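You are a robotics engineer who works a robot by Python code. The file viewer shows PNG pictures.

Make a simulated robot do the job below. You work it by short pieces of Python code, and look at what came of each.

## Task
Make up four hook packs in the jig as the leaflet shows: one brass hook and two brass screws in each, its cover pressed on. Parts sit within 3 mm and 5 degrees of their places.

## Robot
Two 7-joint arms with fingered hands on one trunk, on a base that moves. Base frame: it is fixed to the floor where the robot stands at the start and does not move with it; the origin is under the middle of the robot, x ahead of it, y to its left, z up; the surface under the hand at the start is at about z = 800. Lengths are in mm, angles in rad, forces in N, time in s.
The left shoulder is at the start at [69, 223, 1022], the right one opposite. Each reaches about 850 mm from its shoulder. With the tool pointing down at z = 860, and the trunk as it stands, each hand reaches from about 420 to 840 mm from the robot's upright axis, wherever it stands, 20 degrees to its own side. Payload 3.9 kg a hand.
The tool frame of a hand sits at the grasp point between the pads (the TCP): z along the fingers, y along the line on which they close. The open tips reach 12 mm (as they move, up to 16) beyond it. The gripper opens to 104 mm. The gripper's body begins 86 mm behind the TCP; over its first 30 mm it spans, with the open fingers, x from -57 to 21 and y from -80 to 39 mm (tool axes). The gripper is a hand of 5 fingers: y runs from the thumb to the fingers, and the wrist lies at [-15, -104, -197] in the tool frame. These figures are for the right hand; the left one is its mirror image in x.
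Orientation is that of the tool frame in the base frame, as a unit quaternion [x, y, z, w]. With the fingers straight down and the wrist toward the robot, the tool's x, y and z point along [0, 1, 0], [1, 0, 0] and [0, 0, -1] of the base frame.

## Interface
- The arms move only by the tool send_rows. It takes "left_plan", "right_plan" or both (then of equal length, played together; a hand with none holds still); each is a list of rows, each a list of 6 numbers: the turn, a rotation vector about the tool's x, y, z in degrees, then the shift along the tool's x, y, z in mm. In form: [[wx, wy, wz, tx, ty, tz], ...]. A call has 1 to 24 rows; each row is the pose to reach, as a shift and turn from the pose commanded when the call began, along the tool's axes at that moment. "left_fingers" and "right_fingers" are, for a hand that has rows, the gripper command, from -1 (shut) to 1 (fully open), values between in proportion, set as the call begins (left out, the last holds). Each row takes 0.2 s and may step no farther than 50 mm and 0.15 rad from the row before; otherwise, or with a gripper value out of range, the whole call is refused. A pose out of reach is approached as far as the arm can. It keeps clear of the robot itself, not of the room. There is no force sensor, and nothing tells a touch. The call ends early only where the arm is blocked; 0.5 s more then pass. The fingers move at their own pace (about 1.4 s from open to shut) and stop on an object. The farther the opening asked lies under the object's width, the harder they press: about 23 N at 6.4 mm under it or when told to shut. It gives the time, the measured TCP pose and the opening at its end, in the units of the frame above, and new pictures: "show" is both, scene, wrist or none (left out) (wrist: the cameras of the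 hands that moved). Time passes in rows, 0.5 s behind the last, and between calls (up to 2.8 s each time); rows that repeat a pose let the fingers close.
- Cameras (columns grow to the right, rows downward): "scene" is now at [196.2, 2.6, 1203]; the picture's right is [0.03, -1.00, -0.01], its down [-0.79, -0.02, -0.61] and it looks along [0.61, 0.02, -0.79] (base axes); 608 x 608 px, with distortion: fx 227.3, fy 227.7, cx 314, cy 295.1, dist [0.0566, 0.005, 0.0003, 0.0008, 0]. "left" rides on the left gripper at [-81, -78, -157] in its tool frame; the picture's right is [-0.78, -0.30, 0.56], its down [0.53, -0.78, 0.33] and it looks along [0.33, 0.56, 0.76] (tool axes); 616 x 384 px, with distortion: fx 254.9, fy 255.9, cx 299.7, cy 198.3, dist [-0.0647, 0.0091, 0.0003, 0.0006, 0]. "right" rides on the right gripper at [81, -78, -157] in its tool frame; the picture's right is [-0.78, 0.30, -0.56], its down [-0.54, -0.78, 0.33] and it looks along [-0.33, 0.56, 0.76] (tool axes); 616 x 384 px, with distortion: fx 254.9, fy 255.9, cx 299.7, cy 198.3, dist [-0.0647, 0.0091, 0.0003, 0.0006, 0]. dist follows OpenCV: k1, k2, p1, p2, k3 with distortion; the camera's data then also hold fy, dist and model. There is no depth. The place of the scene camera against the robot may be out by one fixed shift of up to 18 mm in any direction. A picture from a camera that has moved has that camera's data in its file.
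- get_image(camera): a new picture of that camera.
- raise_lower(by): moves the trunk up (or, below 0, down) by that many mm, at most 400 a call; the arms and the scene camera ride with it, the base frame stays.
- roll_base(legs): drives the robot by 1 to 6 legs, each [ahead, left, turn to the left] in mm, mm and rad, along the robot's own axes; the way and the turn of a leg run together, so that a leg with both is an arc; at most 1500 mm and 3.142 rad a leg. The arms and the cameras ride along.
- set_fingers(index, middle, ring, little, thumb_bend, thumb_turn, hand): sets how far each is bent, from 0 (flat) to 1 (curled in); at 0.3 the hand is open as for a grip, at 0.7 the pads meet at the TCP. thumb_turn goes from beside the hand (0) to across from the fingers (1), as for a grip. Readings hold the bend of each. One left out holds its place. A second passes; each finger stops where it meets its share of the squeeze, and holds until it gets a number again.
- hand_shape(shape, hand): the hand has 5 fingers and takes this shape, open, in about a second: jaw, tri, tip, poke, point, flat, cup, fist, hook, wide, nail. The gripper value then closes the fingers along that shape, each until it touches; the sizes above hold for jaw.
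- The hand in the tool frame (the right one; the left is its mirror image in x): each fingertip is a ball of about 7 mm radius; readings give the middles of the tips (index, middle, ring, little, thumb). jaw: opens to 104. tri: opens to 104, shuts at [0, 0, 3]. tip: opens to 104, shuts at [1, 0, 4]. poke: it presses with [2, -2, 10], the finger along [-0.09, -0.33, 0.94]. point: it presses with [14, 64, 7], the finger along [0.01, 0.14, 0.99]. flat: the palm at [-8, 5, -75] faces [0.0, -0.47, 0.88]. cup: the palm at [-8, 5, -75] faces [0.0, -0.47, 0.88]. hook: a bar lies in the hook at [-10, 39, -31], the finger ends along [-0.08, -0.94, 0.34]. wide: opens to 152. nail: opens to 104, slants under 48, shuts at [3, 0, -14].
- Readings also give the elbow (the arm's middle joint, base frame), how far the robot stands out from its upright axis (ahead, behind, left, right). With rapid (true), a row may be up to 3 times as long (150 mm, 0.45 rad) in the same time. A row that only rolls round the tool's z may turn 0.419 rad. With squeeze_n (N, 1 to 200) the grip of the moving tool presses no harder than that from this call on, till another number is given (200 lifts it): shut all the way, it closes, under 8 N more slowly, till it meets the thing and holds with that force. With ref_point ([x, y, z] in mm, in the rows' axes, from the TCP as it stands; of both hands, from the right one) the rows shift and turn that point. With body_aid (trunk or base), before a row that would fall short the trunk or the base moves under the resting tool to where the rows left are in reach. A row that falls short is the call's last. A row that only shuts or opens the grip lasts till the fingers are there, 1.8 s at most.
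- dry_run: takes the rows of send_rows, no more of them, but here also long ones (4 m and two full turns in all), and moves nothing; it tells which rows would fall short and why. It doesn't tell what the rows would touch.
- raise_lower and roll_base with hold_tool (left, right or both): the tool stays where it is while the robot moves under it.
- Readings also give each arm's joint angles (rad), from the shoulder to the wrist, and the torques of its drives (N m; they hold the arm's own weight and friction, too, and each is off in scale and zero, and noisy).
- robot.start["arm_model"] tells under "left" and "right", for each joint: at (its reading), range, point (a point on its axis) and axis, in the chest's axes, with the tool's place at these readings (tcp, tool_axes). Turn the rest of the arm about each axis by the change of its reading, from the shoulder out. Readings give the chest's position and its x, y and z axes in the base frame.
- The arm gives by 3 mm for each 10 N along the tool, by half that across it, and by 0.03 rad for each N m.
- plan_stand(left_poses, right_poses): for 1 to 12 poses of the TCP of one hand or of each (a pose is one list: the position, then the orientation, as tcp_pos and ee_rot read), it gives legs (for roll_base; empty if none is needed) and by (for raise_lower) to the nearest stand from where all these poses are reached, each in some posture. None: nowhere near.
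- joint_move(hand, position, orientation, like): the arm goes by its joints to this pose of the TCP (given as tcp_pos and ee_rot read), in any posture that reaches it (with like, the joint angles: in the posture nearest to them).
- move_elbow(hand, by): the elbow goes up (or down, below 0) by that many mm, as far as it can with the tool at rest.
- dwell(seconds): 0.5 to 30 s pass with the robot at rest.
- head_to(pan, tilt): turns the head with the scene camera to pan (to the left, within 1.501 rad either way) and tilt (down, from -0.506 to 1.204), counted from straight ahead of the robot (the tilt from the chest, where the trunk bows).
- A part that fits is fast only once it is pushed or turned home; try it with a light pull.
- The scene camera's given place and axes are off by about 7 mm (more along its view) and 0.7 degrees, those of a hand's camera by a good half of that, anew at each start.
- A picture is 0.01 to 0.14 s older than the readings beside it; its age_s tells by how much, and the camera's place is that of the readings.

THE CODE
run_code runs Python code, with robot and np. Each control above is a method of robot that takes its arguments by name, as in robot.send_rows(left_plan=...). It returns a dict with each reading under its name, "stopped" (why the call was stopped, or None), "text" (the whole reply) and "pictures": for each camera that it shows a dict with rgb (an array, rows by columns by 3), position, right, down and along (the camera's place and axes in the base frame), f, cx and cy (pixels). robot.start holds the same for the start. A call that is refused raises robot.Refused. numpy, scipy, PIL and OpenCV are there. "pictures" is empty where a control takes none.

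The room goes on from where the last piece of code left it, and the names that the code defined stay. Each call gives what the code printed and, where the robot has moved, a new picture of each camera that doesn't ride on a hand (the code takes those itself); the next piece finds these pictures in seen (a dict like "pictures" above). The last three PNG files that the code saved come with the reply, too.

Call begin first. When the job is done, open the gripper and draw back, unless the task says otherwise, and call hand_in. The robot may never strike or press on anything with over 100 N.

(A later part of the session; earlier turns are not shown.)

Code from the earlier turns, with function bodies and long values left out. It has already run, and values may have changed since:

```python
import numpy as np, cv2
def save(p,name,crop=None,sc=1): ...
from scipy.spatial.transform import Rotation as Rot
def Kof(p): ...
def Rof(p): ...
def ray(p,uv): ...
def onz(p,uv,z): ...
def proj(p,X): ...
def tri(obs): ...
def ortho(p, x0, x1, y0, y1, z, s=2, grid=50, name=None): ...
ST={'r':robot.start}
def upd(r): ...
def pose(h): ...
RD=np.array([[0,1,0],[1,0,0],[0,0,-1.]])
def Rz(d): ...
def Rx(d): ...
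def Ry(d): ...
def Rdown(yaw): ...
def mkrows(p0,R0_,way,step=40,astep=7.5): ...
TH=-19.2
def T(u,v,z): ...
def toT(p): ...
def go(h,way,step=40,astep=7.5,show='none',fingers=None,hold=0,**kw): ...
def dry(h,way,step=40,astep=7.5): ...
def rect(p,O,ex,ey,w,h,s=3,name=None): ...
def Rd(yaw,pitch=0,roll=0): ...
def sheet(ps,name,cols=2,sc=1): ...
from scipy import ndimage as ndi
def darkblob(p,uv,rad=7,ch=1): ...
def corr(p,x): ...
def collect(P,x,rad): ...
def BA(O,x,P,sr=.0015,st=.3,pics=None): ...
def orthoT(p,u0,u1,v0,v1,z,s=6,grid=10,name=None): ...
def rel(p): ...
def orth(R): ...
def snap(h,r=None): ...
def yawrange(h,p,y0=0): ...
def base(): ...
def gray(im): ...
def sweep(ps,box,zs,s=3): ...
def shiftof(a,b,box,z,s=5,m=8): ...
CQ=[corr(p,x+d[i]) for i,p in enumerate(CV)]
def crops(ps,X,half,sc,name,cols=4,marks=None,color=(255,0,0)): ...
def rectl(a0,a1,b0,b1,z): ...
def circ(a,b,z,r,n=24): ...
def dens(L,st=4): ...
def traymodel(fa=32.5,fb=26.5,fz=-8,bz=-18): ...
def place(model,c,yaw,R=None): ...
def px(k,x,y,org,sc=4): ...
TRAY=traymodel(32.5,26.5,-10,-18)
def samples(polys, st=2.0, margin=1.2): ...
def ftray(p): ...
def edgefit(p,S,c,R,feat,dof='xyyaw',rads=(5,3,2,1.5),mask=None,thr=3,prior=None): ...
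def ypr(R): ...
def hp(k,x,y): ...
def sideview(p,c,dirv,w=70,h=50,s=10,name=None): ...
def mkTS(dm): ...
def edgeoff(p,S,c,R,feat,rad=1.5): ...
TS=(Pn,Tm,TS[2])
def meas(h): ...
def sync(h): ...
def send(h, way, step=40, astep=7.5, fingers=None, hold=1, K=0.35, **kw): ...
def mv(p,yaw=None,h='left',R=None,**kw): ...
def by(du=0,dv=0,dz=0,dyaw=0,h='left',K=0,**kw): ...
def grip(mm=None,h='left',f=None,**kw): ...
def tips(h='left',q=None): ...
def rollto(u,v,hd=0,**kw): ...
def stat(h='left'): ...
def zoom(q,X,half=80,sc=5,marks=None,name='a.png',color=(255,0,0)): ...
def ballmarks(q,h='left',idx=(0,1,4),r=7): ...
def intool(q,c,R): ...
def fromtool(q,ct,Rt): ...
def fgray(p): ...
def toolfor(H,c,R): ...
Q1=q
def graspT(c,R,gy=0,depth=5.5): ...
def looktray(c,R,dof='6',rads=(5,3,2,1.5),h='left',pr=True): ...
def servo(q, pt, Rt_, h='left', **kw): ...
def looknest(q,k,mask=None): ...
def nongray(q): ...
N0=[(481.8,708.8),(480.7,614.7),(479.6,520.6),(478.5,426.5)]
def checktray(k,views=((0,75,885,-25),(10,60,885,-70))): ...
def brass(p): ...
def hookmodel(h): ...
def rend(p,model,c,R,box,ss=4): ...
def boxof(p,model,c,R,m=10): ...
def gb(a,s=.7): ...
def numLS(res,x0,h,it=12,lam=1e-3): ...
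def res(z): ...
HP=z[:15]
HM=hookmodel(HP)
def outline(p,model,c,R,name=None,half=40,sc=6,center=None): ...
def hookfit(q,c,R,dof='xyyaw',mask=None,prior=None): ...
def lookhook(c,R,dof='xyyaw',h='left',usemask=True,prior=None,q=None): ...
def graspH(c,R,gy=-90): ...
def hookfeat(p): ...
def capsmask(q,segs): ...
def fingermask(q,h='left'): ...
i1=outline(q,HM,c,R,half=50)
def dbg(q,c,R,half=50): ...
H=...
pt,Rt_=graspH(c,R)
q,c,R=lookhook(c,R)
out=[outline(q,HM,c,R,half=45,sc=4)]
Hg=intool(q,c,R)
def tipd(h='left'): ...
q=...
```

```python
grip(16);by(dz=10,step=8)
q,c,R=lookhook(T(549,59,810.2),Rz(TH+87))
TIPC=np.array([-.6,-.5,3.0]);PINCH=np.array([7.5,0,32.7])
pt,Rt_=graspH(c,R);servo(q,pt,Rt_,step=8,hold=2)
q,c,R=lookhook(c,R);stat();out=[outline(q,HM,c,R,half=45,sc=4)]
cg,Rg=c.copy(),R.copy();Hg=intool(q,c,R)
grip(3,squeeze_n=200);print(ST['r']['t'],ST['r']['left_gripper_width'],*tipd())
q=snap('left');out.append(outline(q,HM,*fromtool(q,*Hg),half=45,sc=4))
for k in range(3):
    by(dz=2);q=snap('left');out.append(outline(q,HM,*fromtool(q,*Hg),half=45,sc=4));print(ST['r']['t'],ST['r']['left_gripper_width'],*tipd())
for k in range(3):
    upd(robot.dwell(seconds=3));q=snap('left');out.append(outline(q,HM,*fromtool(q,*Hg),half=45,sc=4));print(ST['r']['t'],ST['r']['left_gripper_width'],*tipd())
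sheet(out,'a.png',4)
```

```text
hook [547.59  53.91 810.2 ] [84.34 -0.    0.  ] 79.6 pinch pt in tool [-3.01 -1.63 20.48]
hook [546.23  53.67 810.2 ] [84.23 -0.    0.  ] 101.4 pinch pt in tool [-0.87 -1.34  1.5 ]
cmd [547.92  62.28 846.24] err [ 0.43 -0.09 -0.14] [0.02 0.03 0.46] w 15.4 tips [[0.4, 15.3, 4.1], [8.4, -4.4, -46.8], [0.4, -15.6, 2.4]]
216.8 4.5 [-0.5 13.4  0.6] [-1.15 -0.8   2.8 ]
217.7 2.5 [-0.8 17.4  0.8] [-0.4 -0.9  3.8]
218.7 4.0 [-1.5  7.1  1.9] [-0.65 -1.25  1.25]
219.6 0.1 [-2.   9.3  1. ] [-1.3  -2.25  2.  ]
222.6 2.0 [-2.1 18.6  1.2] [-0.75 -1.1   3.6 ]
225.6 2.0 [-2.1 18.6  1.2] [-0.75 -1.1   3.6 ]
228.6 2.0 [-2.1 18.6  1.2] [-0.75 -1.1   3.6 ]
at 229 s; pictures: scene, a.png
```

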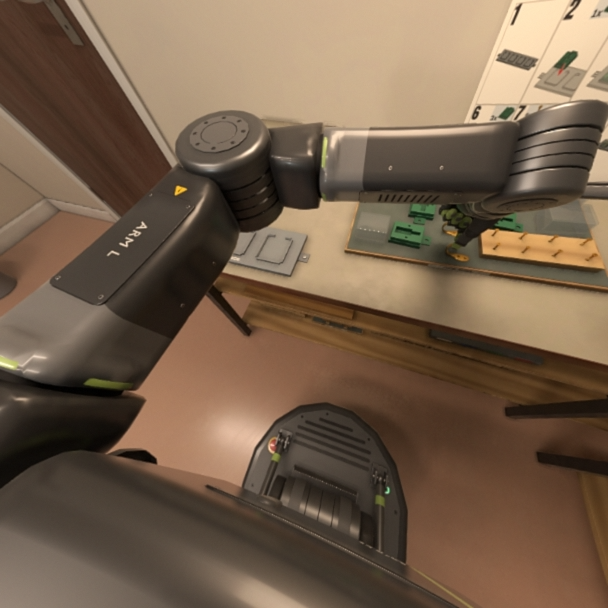

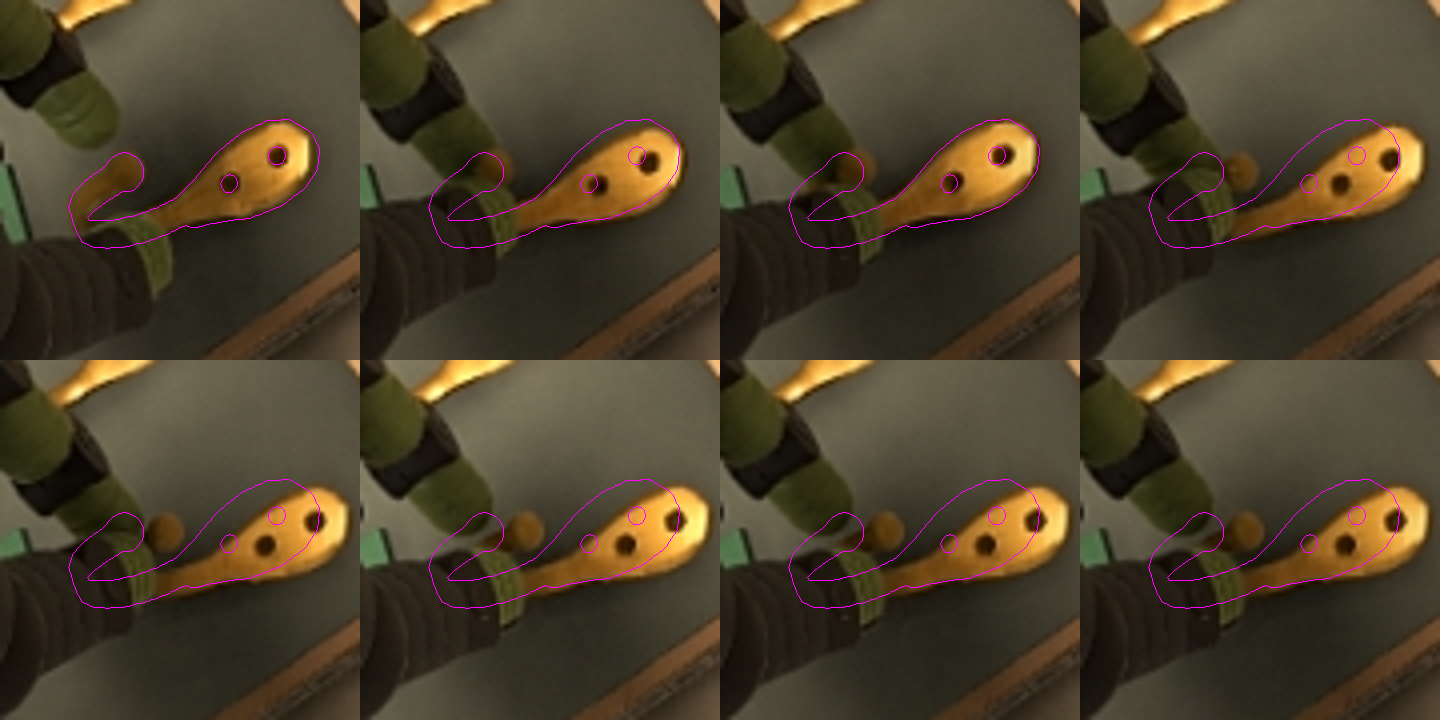

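```python
grip(16);by(dz=8,step=8)
q,c,R=lookhook(T(547,52,810.2),Rz(TH+84),usemask=False)
TIPC=np.array([-.6,-.5,-5.0]);PINCH=np.array([6.0,0,32.7])
pt,Rt_=graspH(c,R);servo(q,pt+[0,0,12],Rt_,step=8,hold=2)
q,c,R=lookhook(c,R);pt,Rt_=graspH(c,R);servo(q,pt,Rt_,step=6,hold=2)
q,c,R=lookhook(c,R);stat();out=[outline(q,HM,c,R,half=45,sc=4)]
cg,Rg=c.copy(),R.copy();Hg=intool(q,c,R)
def rep(): 
    q=snap('left');out.append(outline(q,HM,*fromtool(q,*Hg),half=45,sc=4));print(ST['r']['t'],ST['r']['left_gripper_width'],*tipd());return q
grip(1,squeeze_n=1);rep()
for k in range(4):
    by(dz=3.5);rep()
for k in range(2):
    upd(robot.dwell(seconds=3));q=rep()
q,c,R=lookhook(*fromtool(q,*Hg),'6',q=q,prior=[.5,.5,.5,.05,.05,.05])
sheet(out,'a.png',4)
```

```text
hook [543.75  49.53 810.2 ] [80.28 -0.    0.  ] 178.8 pinch pt in tool [-5.9  -2.12 16.  ]
hook [543.85  49.7  810.2 ] [80.46 -0.    0.  ] 152.8 pinch pt in tool [-0.59 -0.75  8.07]
hook [544.56  49.52 810.2 ] [79.8 -0.   0. ] 196.9 pinch pt in tool [-0.47 -0.53 -5.44]
cmd [545.23  55.73 838.17] err [ 1.43  0.37 -0.77] [0.02 0.04 0.17] w 13.7 tips [[0.1, 15.5, 3.6], [8.3, -2.7, -47.5], [-0.3, -16.3, 3.4]]
233.0 0.0 [-0.3 12.5  2. ] [-0.85 -0.55  3.8 ]
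233.5 0.0 [-0.3 12.5  1.7] [-0.85 -0.55  3.65]
234.1 0.0 [-0.3 12.5  1.7] [-0.85 -0.55  3.65]
234.5 0.0 [-0.3 12.5  1.7] [-0.85 -0.55  3.65]
235.2 0.0 [-0.3 12.5  1.7] [-0.85 -0.55  3.65]
238.2 0.0 [-0.3 12.5  1.7] [-0.85 -0.55  3.65]
241.2 0.0 [-0.3 12.5  1.7] [-0.85 -0.55  3.65]
hook [543.    49.22 825.74] [74.5  -7.84 -1.66] 125.6 pinch pt in tool [-5.25 -2.14 -8.03]
at 241 s; pictures: scene, a.png
```

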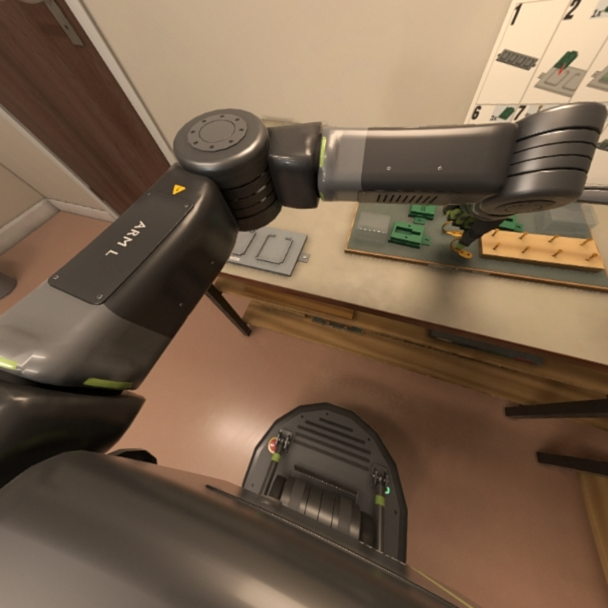

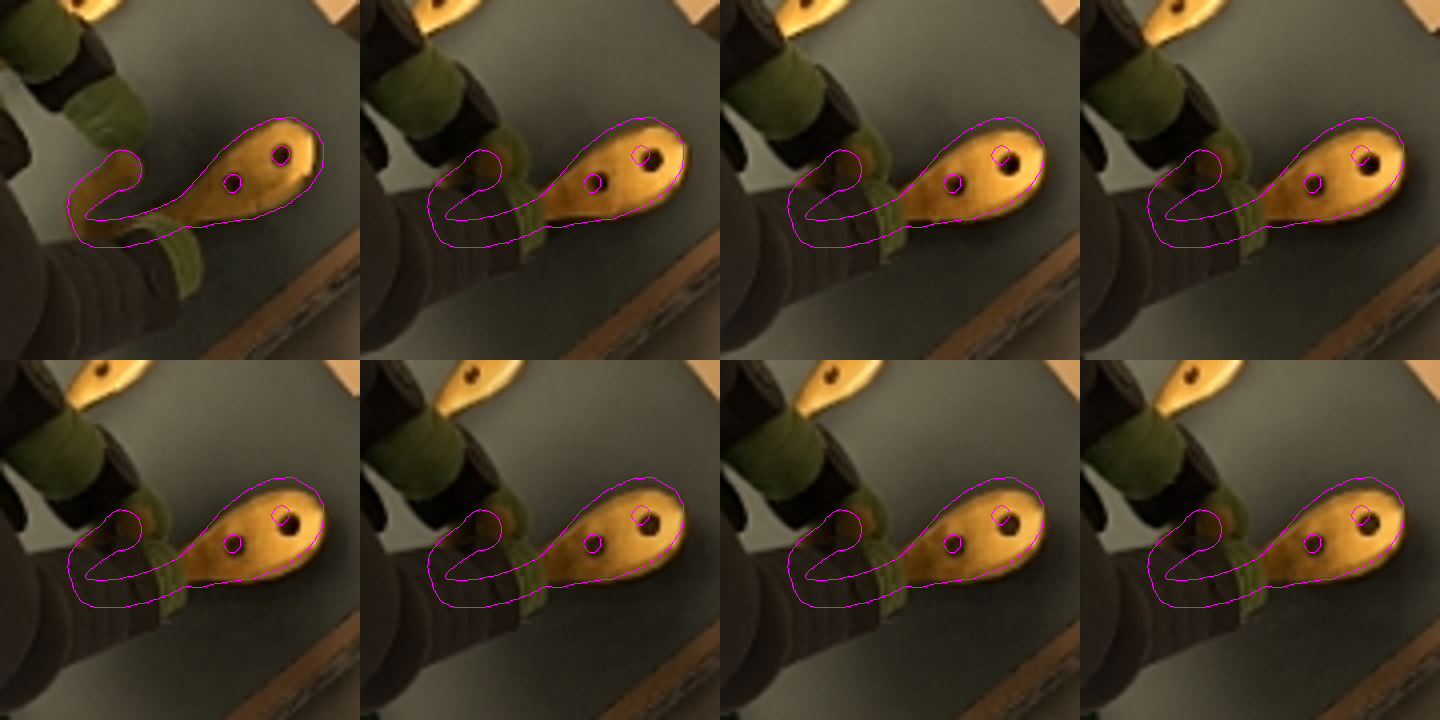

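```python
def inflate(dl):
    h=HP.copy();h[3]+=2*dl;h[4]+=2*dl;h[5]+=dl;h[9:14]+=dl;h[14]-=dl;return hookmodel(h)
def heldfit(q,c,R,sig=(2.,.7,1.5),cen=(-1.2,-.5,-6.),mask=None):
    F=hookfeat(q);mask=fingermask(q) if mask is None else mask
    def ap(z):
        piv=c+R@PINCH;dR=Rot.from_rotvec(z[3:6],degrees=True).as_matrix()
        return piv+z[:3]+dR@(c-piv),dR@R
    box=boxof(q,HM,c,R,7);Fb=F[box[1]:box[3],box[0]:box[2]];W=1.-mask[box[1]:box[3],box[0]:box[2]]
    z=np.r_[np.zeros(6),.3]
    for sg in (2,1.2,.7):
        def res(z):
            c2,R2=ap(z);e=gb((rend(q,inflate(z[6]),c2,R2,box)-Fb)*W,sg).ravel()
            pp=(c2+R2@PINCH-q['tcp'])@q['Rt']
            return np.r_[e,(pp-cen)/np.array(sig),ypr(R2)[2]/5,(z[6]-.3)/.5]
        z,r0,A=numLS(res,z,np.array([.3,.3,.3,1,1,1,.15]))
    c,R=ap(z);print('held',toT(c),ypr(R),round(float(r0@r0),1),'dil',z[6].round(2),'pinch in tool',(c+R@PINCH-q['tcp'])@q['Rt'])
    return c,R
c,R=heldfit(q,c,R);H=intool(q,c,R);out=[outline(q,HM,c,R,half=45)]
by(dz=55,step=10)
q=snap('left');c,R=heldfit(q,*fromtool(q,*H));H=intool(q,c,R)
def yawonly(H,c,yaw,ref=np.zeros(3)):
    # tool stays vertical; the object's point ref goes to c and its heading to yaw
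    R0_=Rd(0);dy=yaw-ypr(R0_@H[1])[0];Rt=Rz(dy)@R0_
    return c-Rt@(H[0]+H[1]@ref),Rt
pt,Rt_=yawonly(H,T(481.3,707.7,845),-.8)
print(toT(pt),ypr(Rt_@RD.T));print(dry('left',[(T(520,350,915),Rd(-45)),(pt+[0,0,30],Rt_),(pt-[0,0,35],Rt_)])['text'])
send('left',[(T(520,350,915),Rd(-45)),(pt+[0,0,30],Rt_)],step=20,astep=4);send('left',[(pt,Rt_)],step=10,hold=2)
q=snap('left');c,R=heldfit(q,*fromtool(q,*H));H=intool(q,c,R);stat()
q,ct,Rtr=looktray(T(481.3,707.7,826),Rz(TH-.8))
out.append(outline(q,HM,c,R,half=45));sheet(out,'a.png');zoom(q,ct+[0,0,15],80,5,place(TRAY[:4],ct,0,Rtr),'b.png')
```

```text
held [544.57  50.09 822.61] [73.78 -6.07 -2.05] 21.9 dil 0.72 pinch in tool [-3.08 -0.84 -4.82]
held [543.02  52.19 878.57] [75.03 -8.8  -0.4 ] 109.1 dil -0.15 pinch in tool [-4.69 -0.16 -5.46]
[487.03 708.04 872.77] [-85.51  -0.     0.  ]
every row is in reach
left fingertips at the last pose, as now bent (base frame): [[692.0, 503.0, 832.0], [703.0, 509.0, 885.0], [720.0, 508.0, 893.0], [732.0, 507.0, 899.0], [696.0, 515.0, 833.0]]
held [484.64 706.58 843.45] [ -0.95 -15.44  -0.48] 7.5 dil -0.19 pinch in tool [-3.95 -0.33 -5.5 ]
cmd [486.13 707.66 871.84] err [-2.57 -1.1  -2.67] [ 0.02 -0.11  0.  ] w 0.0 tips [[-1.0, 5.7, 4.5], [7.6, -2.4, -49.1], [-0.7, -6.8, 2.8]]
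tray [481.57 707.21 825.96] [-0.95 -0.44 -0.16] (133, 129, 0.07) in tool [-4.12 -0.52 45.11]
at 252 s; pictures: scene, a.png, b.png
```

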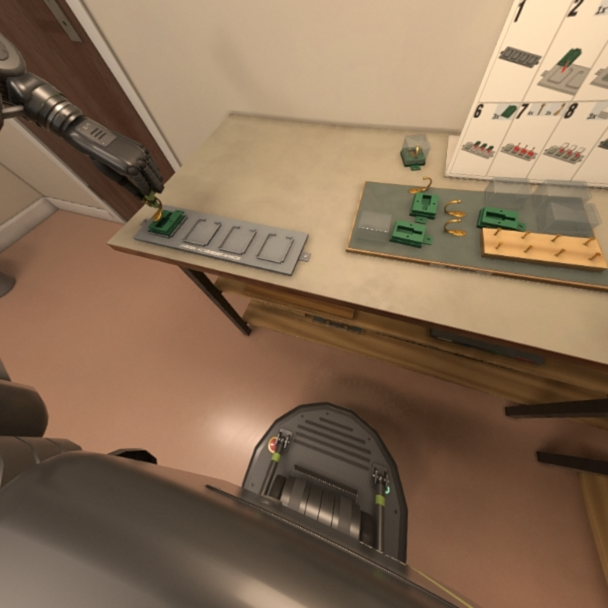

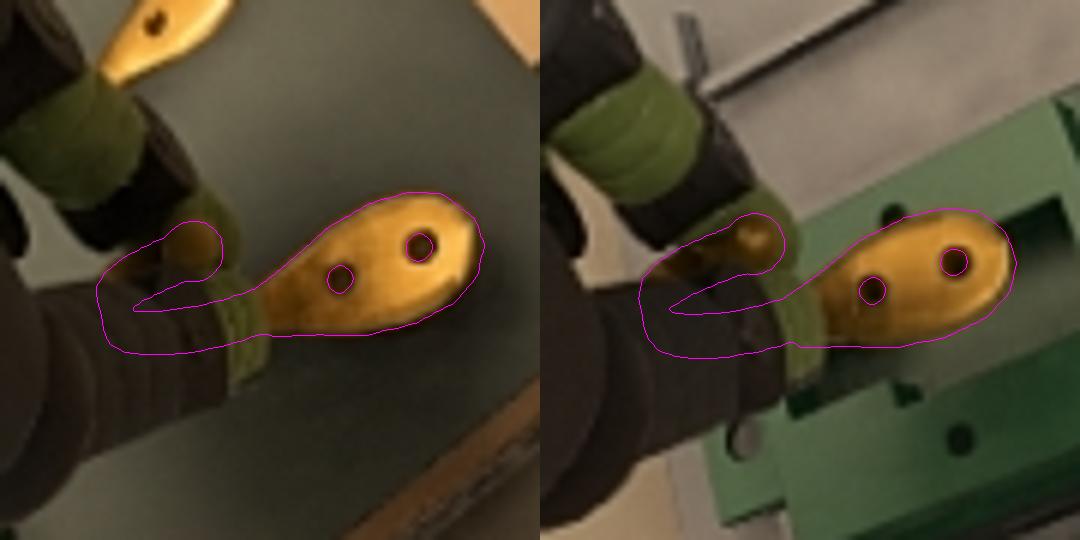

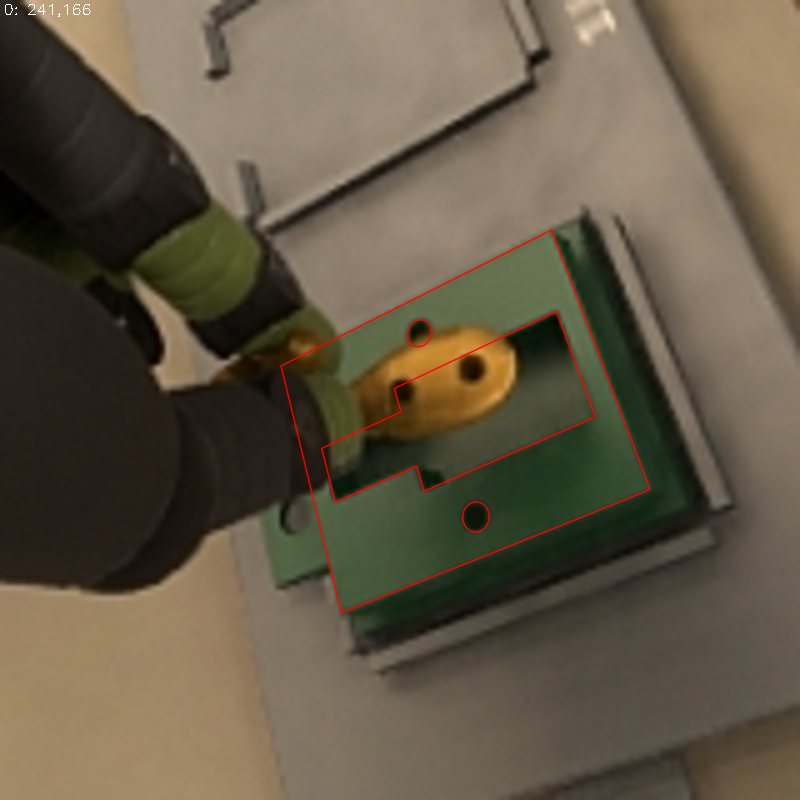

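```python
c8,R8,_=edgefit(CQ[8],TS,T(577.4,150.1,827.9),Rz(TH-95),ftray(CQ[8]))
crops([CQ[8]],c8,40,10,'b.png',1,place([TRAY[1]+[0,0,-zz] for zz in (8,12)],c8,0,R8))
def hookrel(c,R,ct,Rtr):
    print('   in tray frame: origin',(c-ct)@Rtr,'tip',(c+R@[-24.3,0,0]-ct)@Rtr,'curve',(c+R@[18,0,6]-ct)@Rtr)
def seehook(k,q=None):
    global H
    q=q or snap('left');c,R=heldfit(q,*fromtool(q,*H),cen=(-3,-.5,-5.5));H=intool(q,c,R)
    m=ndi.binary_dilation((hookfeat(q)>.5)|fingermask(q),iterations=2)
    ct,Rtr,st=edgefit(q,TS,T(*N0[k],826),Rz(TH-.8),ftray(q),mask=m,rads=(6,4,2,1.5));print('   tray',toT(ct),ypr(Rtr)[0].round(2),st)
    hookrel(c,R,ct,Rtr);return q,c,R,ct,Rtr
def steer(q,c,R,ct,Rtr,a,z,**kw):
    # bring the hook origin to (a,0,z) in the tray frame, heading with the tray
    dy=ypr(Rtr)[0]-ypr(R)[0];tgt=ct+Rtr@[a,0,z]
    pt=tgt+Rz(dy)@(q['tcp']-c);return servo(q,pt,Rz(dy)@q['Rt'],**kw)
q,c,R,ct,Rtr=seehook(0,q)
steer(q,c,R,ct,Rtr,2,9,step=4,hold=2);q,c,R,ct,Rtr=seehook(0);out=[outline(q,HM,c,R,half=50)]
steer(q,c,R,ct,Rtr,2,2,step=3,hold=2);q,c,R,ct,Rtr=seehook(0);out.append(outline(q,HM,c,R,half=50));sheet(out,'a.png')
```

```text
held [484.67 706.58 843.42] [ -0.85 -15.55  -0.53] 6.1 dil -0.19 pinch in tool [-3.98 -0.35 -5.45]
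   tray [481.51 707.24 826.  ] -1.03 (112, 112, 0.07)
   in tray frame: origin [ 3.17 -0.6  17.42] tip [-20.24  -0.67  10.9 ] curve [18.9  -0.5  28.02]
held [482.4  708.86 834.54] [ -0.83 -15.38  -0.8 ] 4.9 dil -0.15 pinch in tool [-3.9  -0.33 -5.41]
   tray [479.64 709.29 826.  ] -0.94 (115, 112, 0.09)
   in tray frame: origin [ 2.76 -0.38  8.54] tip [-20.67  -0.43   2.09] curve [18.53 -0.27 19.1 ]
held [483.31 708.3  827.55] [ -1.41 -15.1   -1.41] 6.9 dil -0.07 pinch in tool [-3.64 -0.44 -5.25]
   tray [481.27 708.18 826.  ] -0.81 (122, 116, 0.09)
   in tray frame: origin [2.03 0.14 1.55] tip [-21.43   0.39  -4.78] curve [17.85  0.13 12.03]
at 254 s; pictures: scene, b.png, a.png
```

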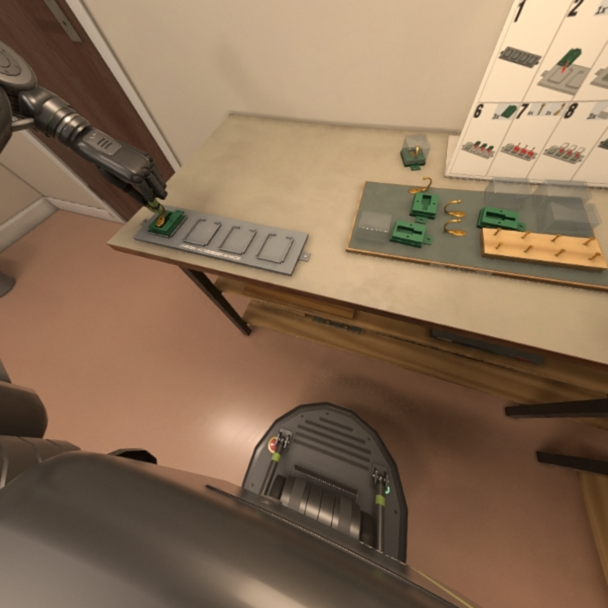

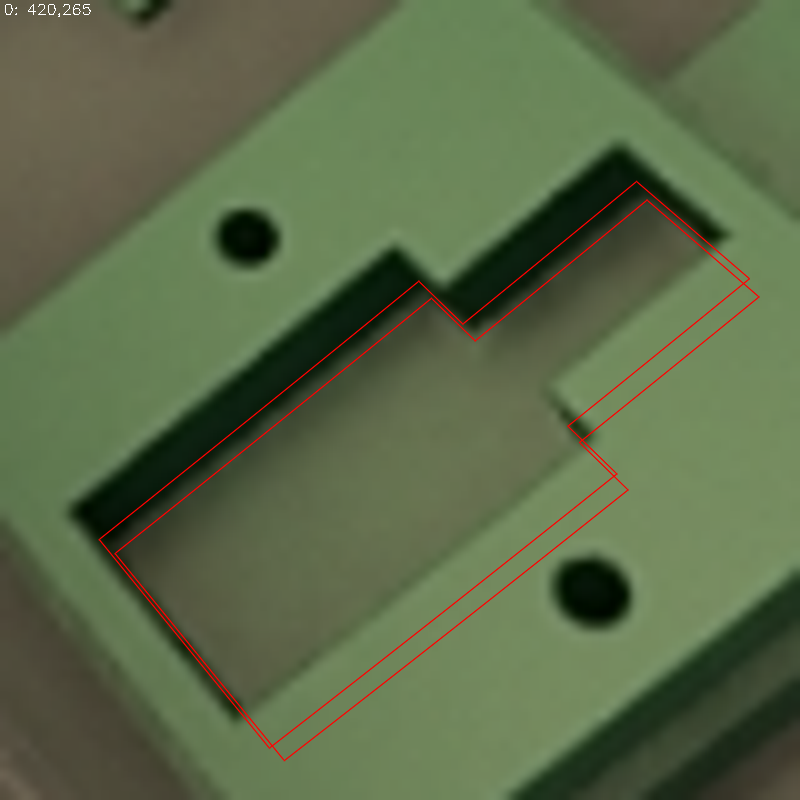

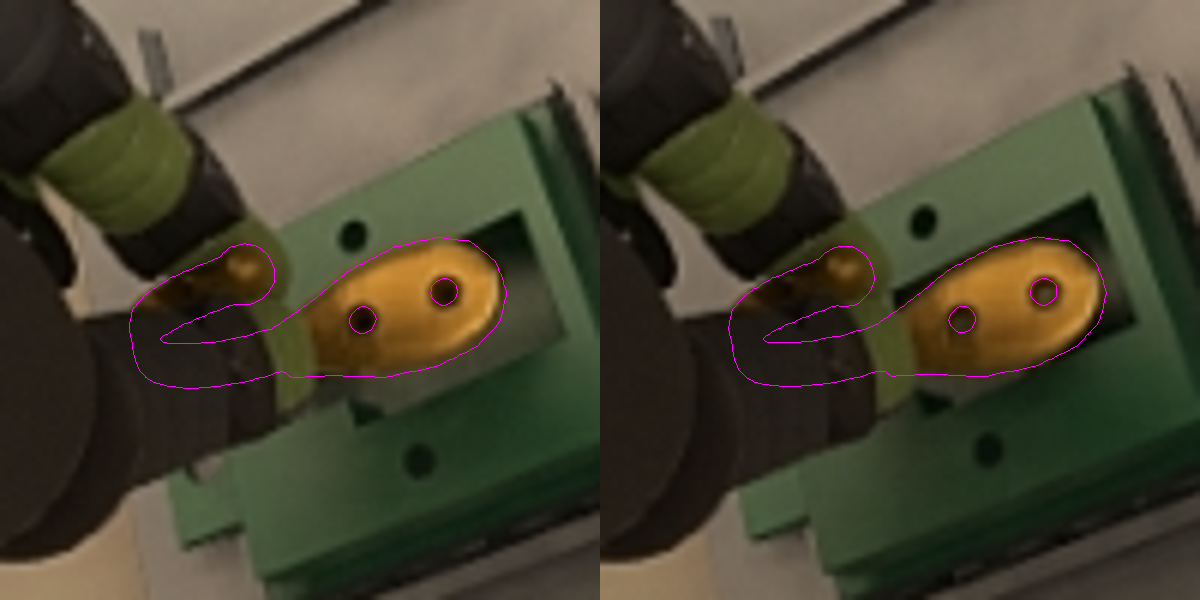

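```python
steer(q,c,R,ct,Rtr,1.2,-3.5,step=3,hold=2);q,c,R,ct,Rtr=seehook(0);out=[outline(q,HM,c,R,half=50)]
by(du=2.5,dz=-3.5,step=2,hold=2);q,c,R,ct,Rtr=seehook(0);out.append(outline(q,HM,c,R,half=50))
by(du=2.5,dz=-3.5,step=2,hold=2);q,c,R,ct,Rtr=seehook(0);out.append(outline(q,HM,c,R,half=50));stat();sheet(out,'a.png')
```

```text
held [481.17 709.64 822.81] [  0.39 -15.6   -2.68] 8.1 dil -0.23 pinch in tool [-3.82 -0.32 -5.39]
   tray [480.34 709.7  826.  ] -0.96 (114, 113, 0.06)
   in tray frame: origin [ 0.84 -0.04 -3.19] tip [-22.56  -0.6   -9.72] curve [16.55  0.61  7.43]
held [483.67 709.15 819.44] [  0.57 -19.04  -1.44] 21.1 dil -0.29 pinch in tool [-5.66 -0.14 -5.46]
   tray [479.42 709.77 826.  ] -0.86 (112, 109, 0.09)
   in tray frame: origin [ 4.26 -0.56 -6.56] tip [-18.7   -1.13 -14.48] curve [19.31 -0.03  4.99]
held [483.82 707.5  819.64] [  0.47 -17.64   0.99] 41.1 dil -0.29 pinch in tool [-7.99  1.15 -8.11]
   tray [480.51 707.87 826.  ] -0.88 (116, 116, 0.08)
   in tray frame: origin [ 3.32 -0.31 -6.36] tip [-19.83  -0.86 -13.73] curve [18.66 -0.05  4.81]
cmd [488.37 708.55 844.83] err [-0.28  0.72 -0.63] [-0.12  0.02  0.26] w 0.0 tips [[-1.0, 5.7, 4.5], [7.6, -2.4, -49.1], [-0.7, -6.8, 2.8]]
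at 257 s; pictures: scene, a.png
```

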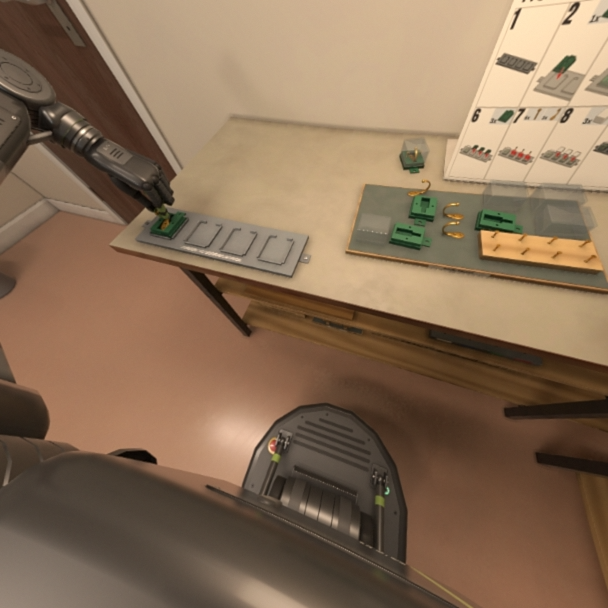

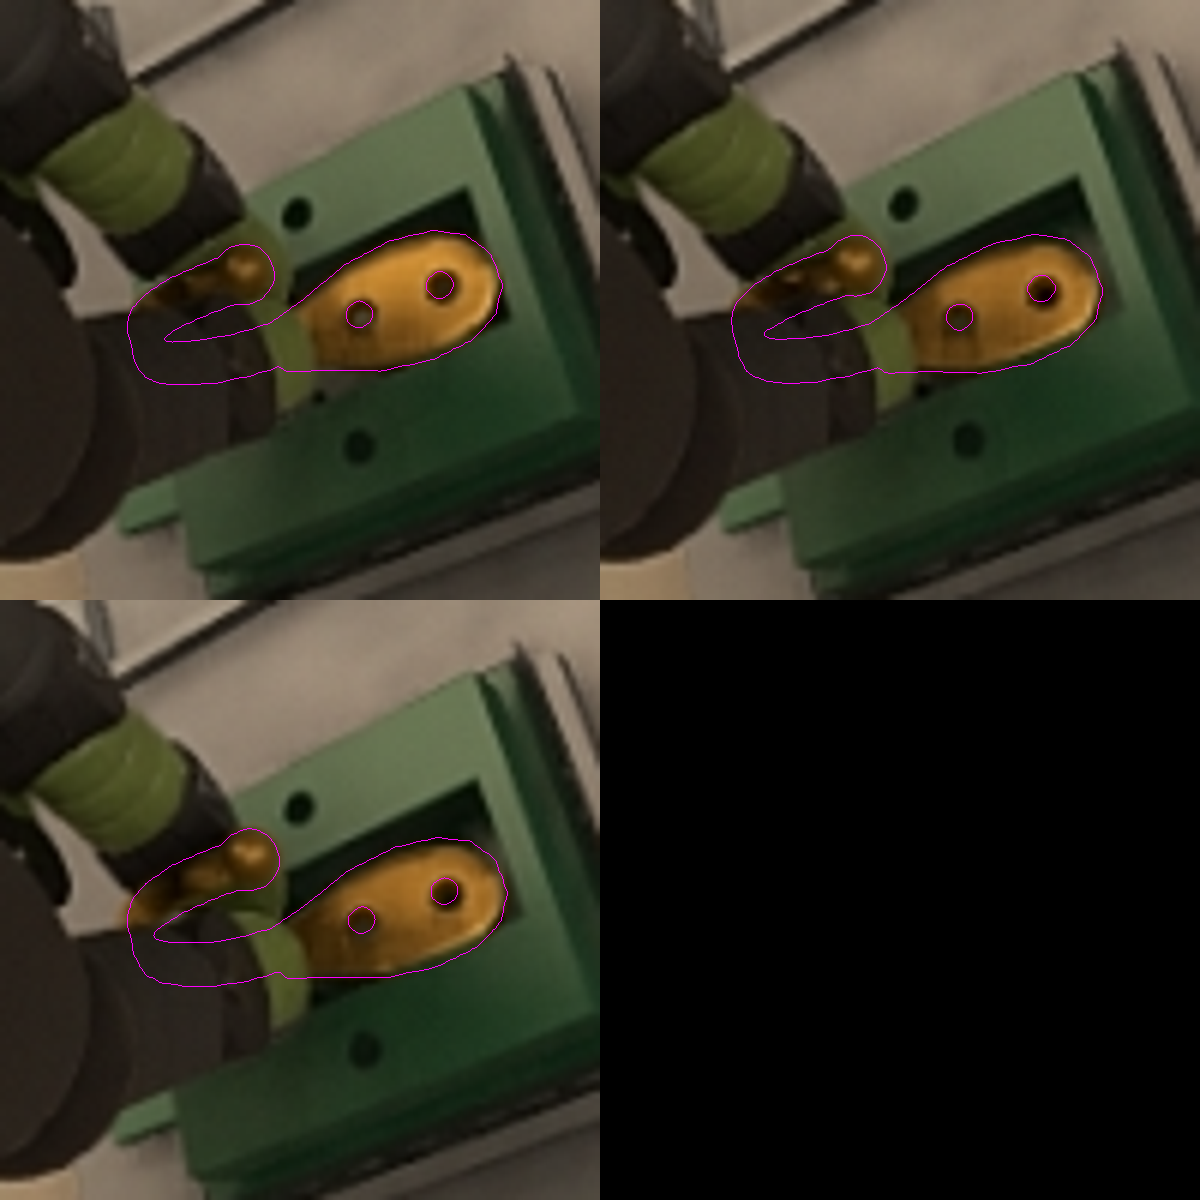

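```python
grip(18);by(dz=30,step=8)
def views(k,vs=((0,50,885,-25),(10,30,885,-70),(10,-20,885,20))):
    qs=[]
    for du,dv,z,y in vs:
        mv((N0[k][0]+du,N0[k][1]+dv,z),y);q=snap('left')
        m=ndi.binary_dilation((hookfeat(q)>.5)|fingermask(q),iterations=2)
        ct,Rtr,st=edgefit(q,TS,T(*N0[k],826),Rz(TH-.8),ftray(q),mask=m,rads=(6,4,2,1.5));print('   tray',toT(ct),ypr(Rtr)[0].round(2),st)
        q['ct'],q['Rtr']=ct,Rtr;qs.append(q)
    return qs
qs=views(0)
sheet([outline(q,HM,q['ct']+[0,0,-10],q['Rtr'],half=50) for q in qs],'a.png')
```

```text
tray [481.62 707.46 826.  ] -0.95 (152, 136, 0.1)
   tray [479.59 708.55 826.  ] -0.93 (147, 142, 0.1)
   tray [481.99 707.51 826.  ] -0.69 (114, 108, 0.1)
at 267 s; pictures: scene, a.png
```

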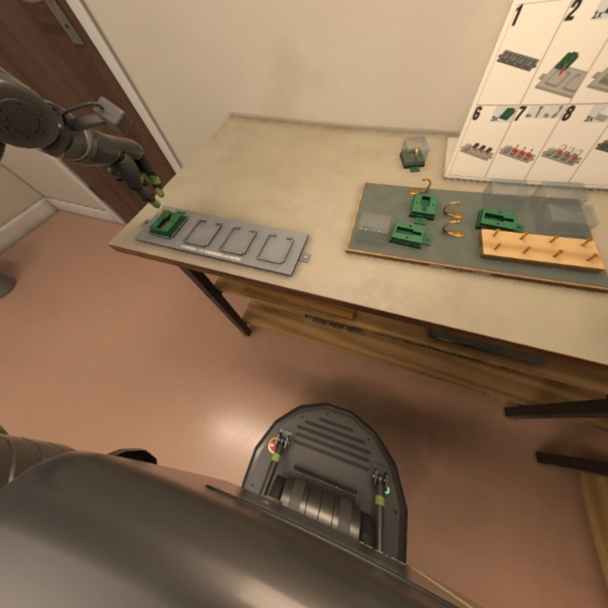

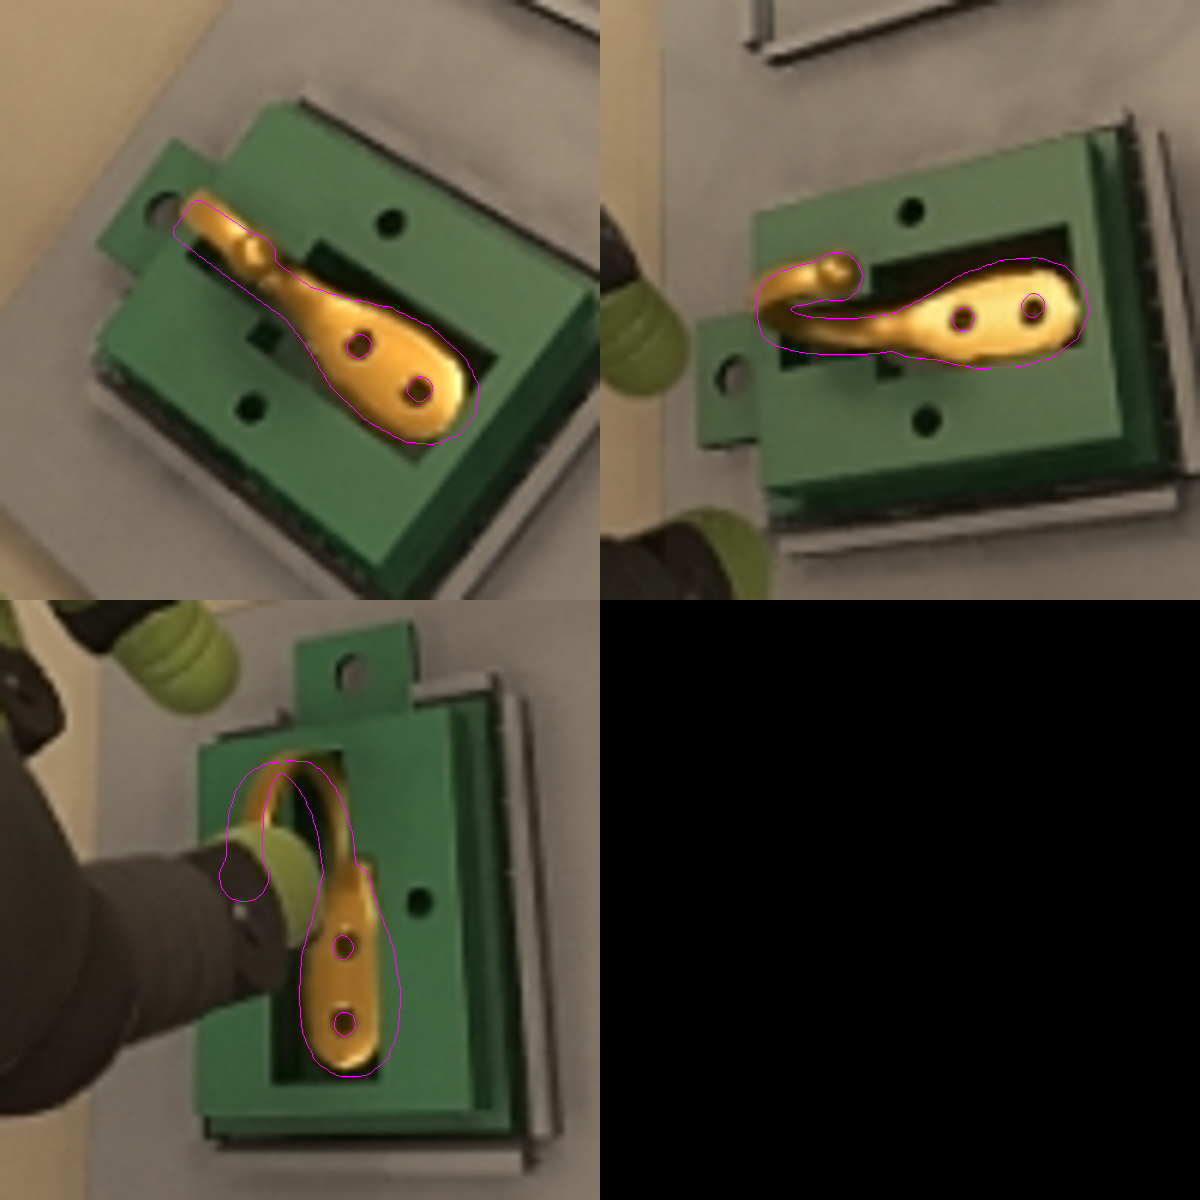

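```python
mv((500,600,930),0);r=rollto(30,60)
SV=[]
for p,a in [((590,-30,885),(0,0,0)),((560,10,885),(-45,0,0)),((585,0,880),(-90,0,0)),((600,-110,885),(-45,0,0)),((540,-20,885),(0,-25,0))]:
    print(dry('left',[(T(*p),Rd(*a))])['text'].split('\n')[0][:150])
    if len(SV)==0: mv((p[0],p[1],930),a[0])
    mv(p,R=Rd(*a),hold=2);SV.append(snap('left'))
sheet(SV,'a.png')
```

```text
base [31.62 56.97 -0.45]
every row is in reach
every row is in reach
every row is in reach
every row is in reach
every row is in reach
at 283 s; pictures: scene, a.png
```

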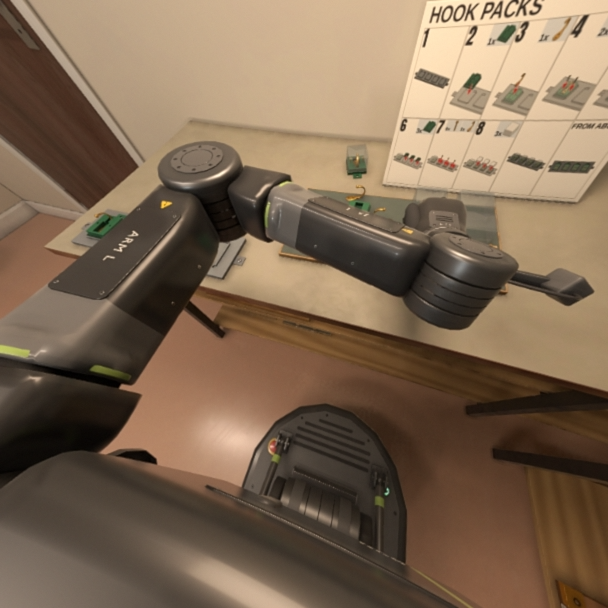

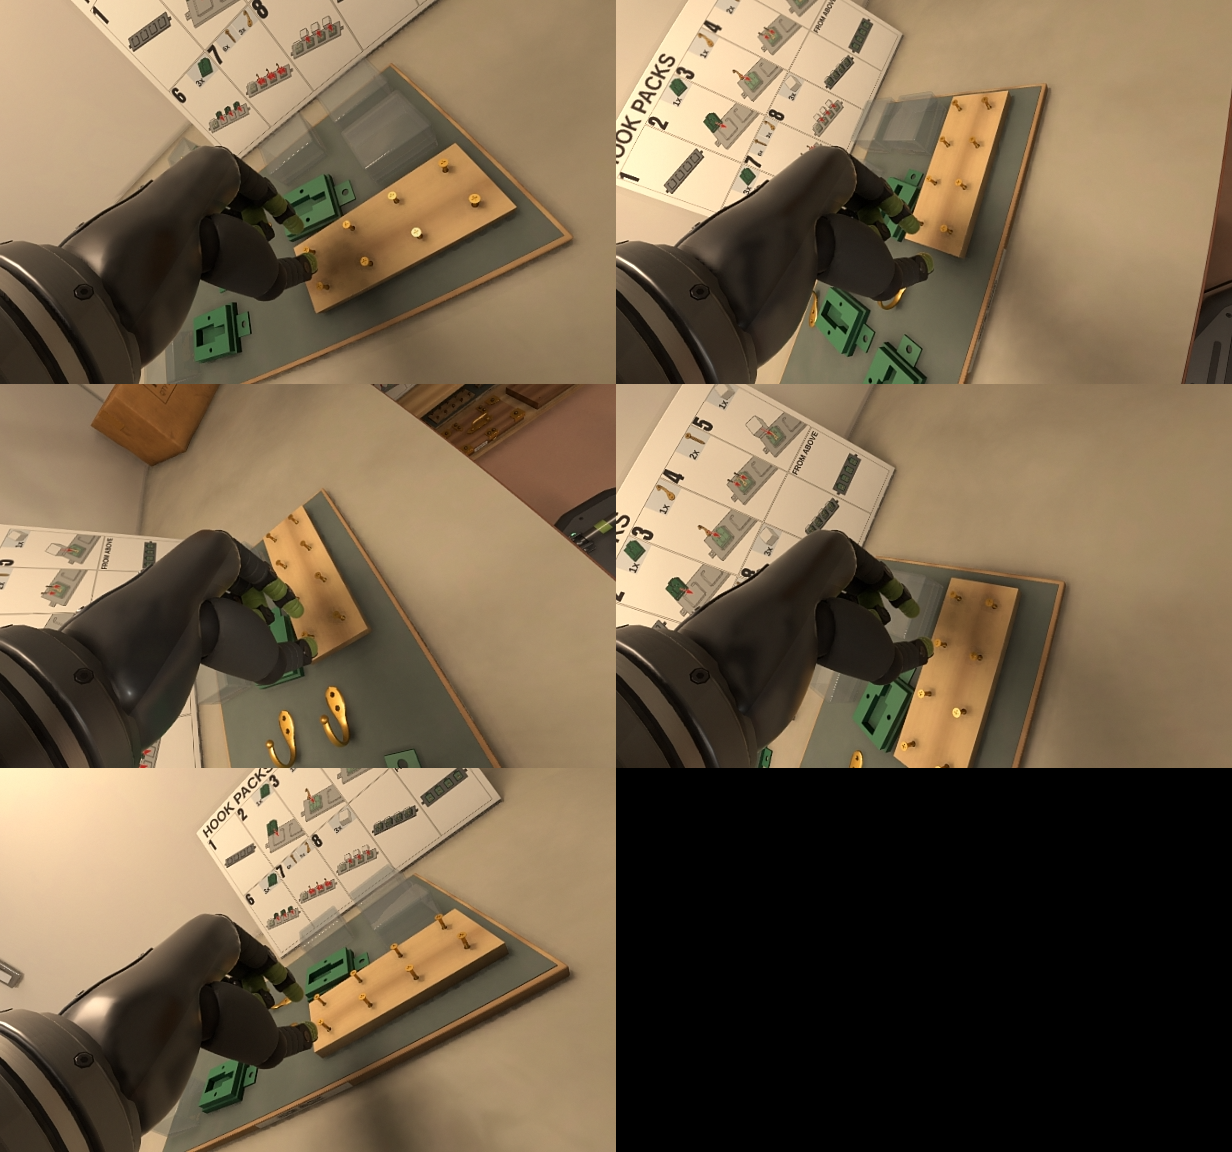

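```python
print([ (toT(X),np.abs(e).max()) for X,e in [tri([(SV[0],(515,208)),(SV[1],(1008.5-616,90.5)),(SV[2],(304.5,506-384)),(SV[3],(1019-616,588-384)),(SV[4],(505.5,944-768))]),
   tri([(SV[0],(456,143.5)),(SV[1],(953-616,94)),(SV[3],(951-616,578-384)),(SV[4],(459.5,909-768))]),
   tri([(SV[0],(316,309)),(SV[1],(964-616,253)),(SV[2],(368,629-384)),(SV[4],(319,1048-768))]),
   tri([(SV[0],(417.5,232.5)),(SV[1],(976-616,141)),(SV[2],(303.5,543-384)),(SV[3],(975-616,656-384)),(SV[4],(409.5,968-768))])]])
X=T(566,-110,835)
crops(SV+[CQ[10]],X,16,12,'a.png',3)
crops(SV+[CQ[1]],T(565,-62,835),16,12,'b.png',3)
crops([CQ[0],CQ[3],CQ[9],CQ[5],CQ[4],Q1 if 0 else CQ[1]],T(832,160,822),34,6,'c.png',3)
```

```text
[(array([ 552.64, -169.43,  822.45]), np.float64(2.1)), (array([ 620.16, -169.33,  823.28]), np.float64(3.1)), (array([550.45,   4.51, 821.32]), np.float64(3.9)), (array([ 566.29, -103.97,  837.01]), np.float64(2.4))]
at 283 s; pictures: a.png, b.png, c.png
```

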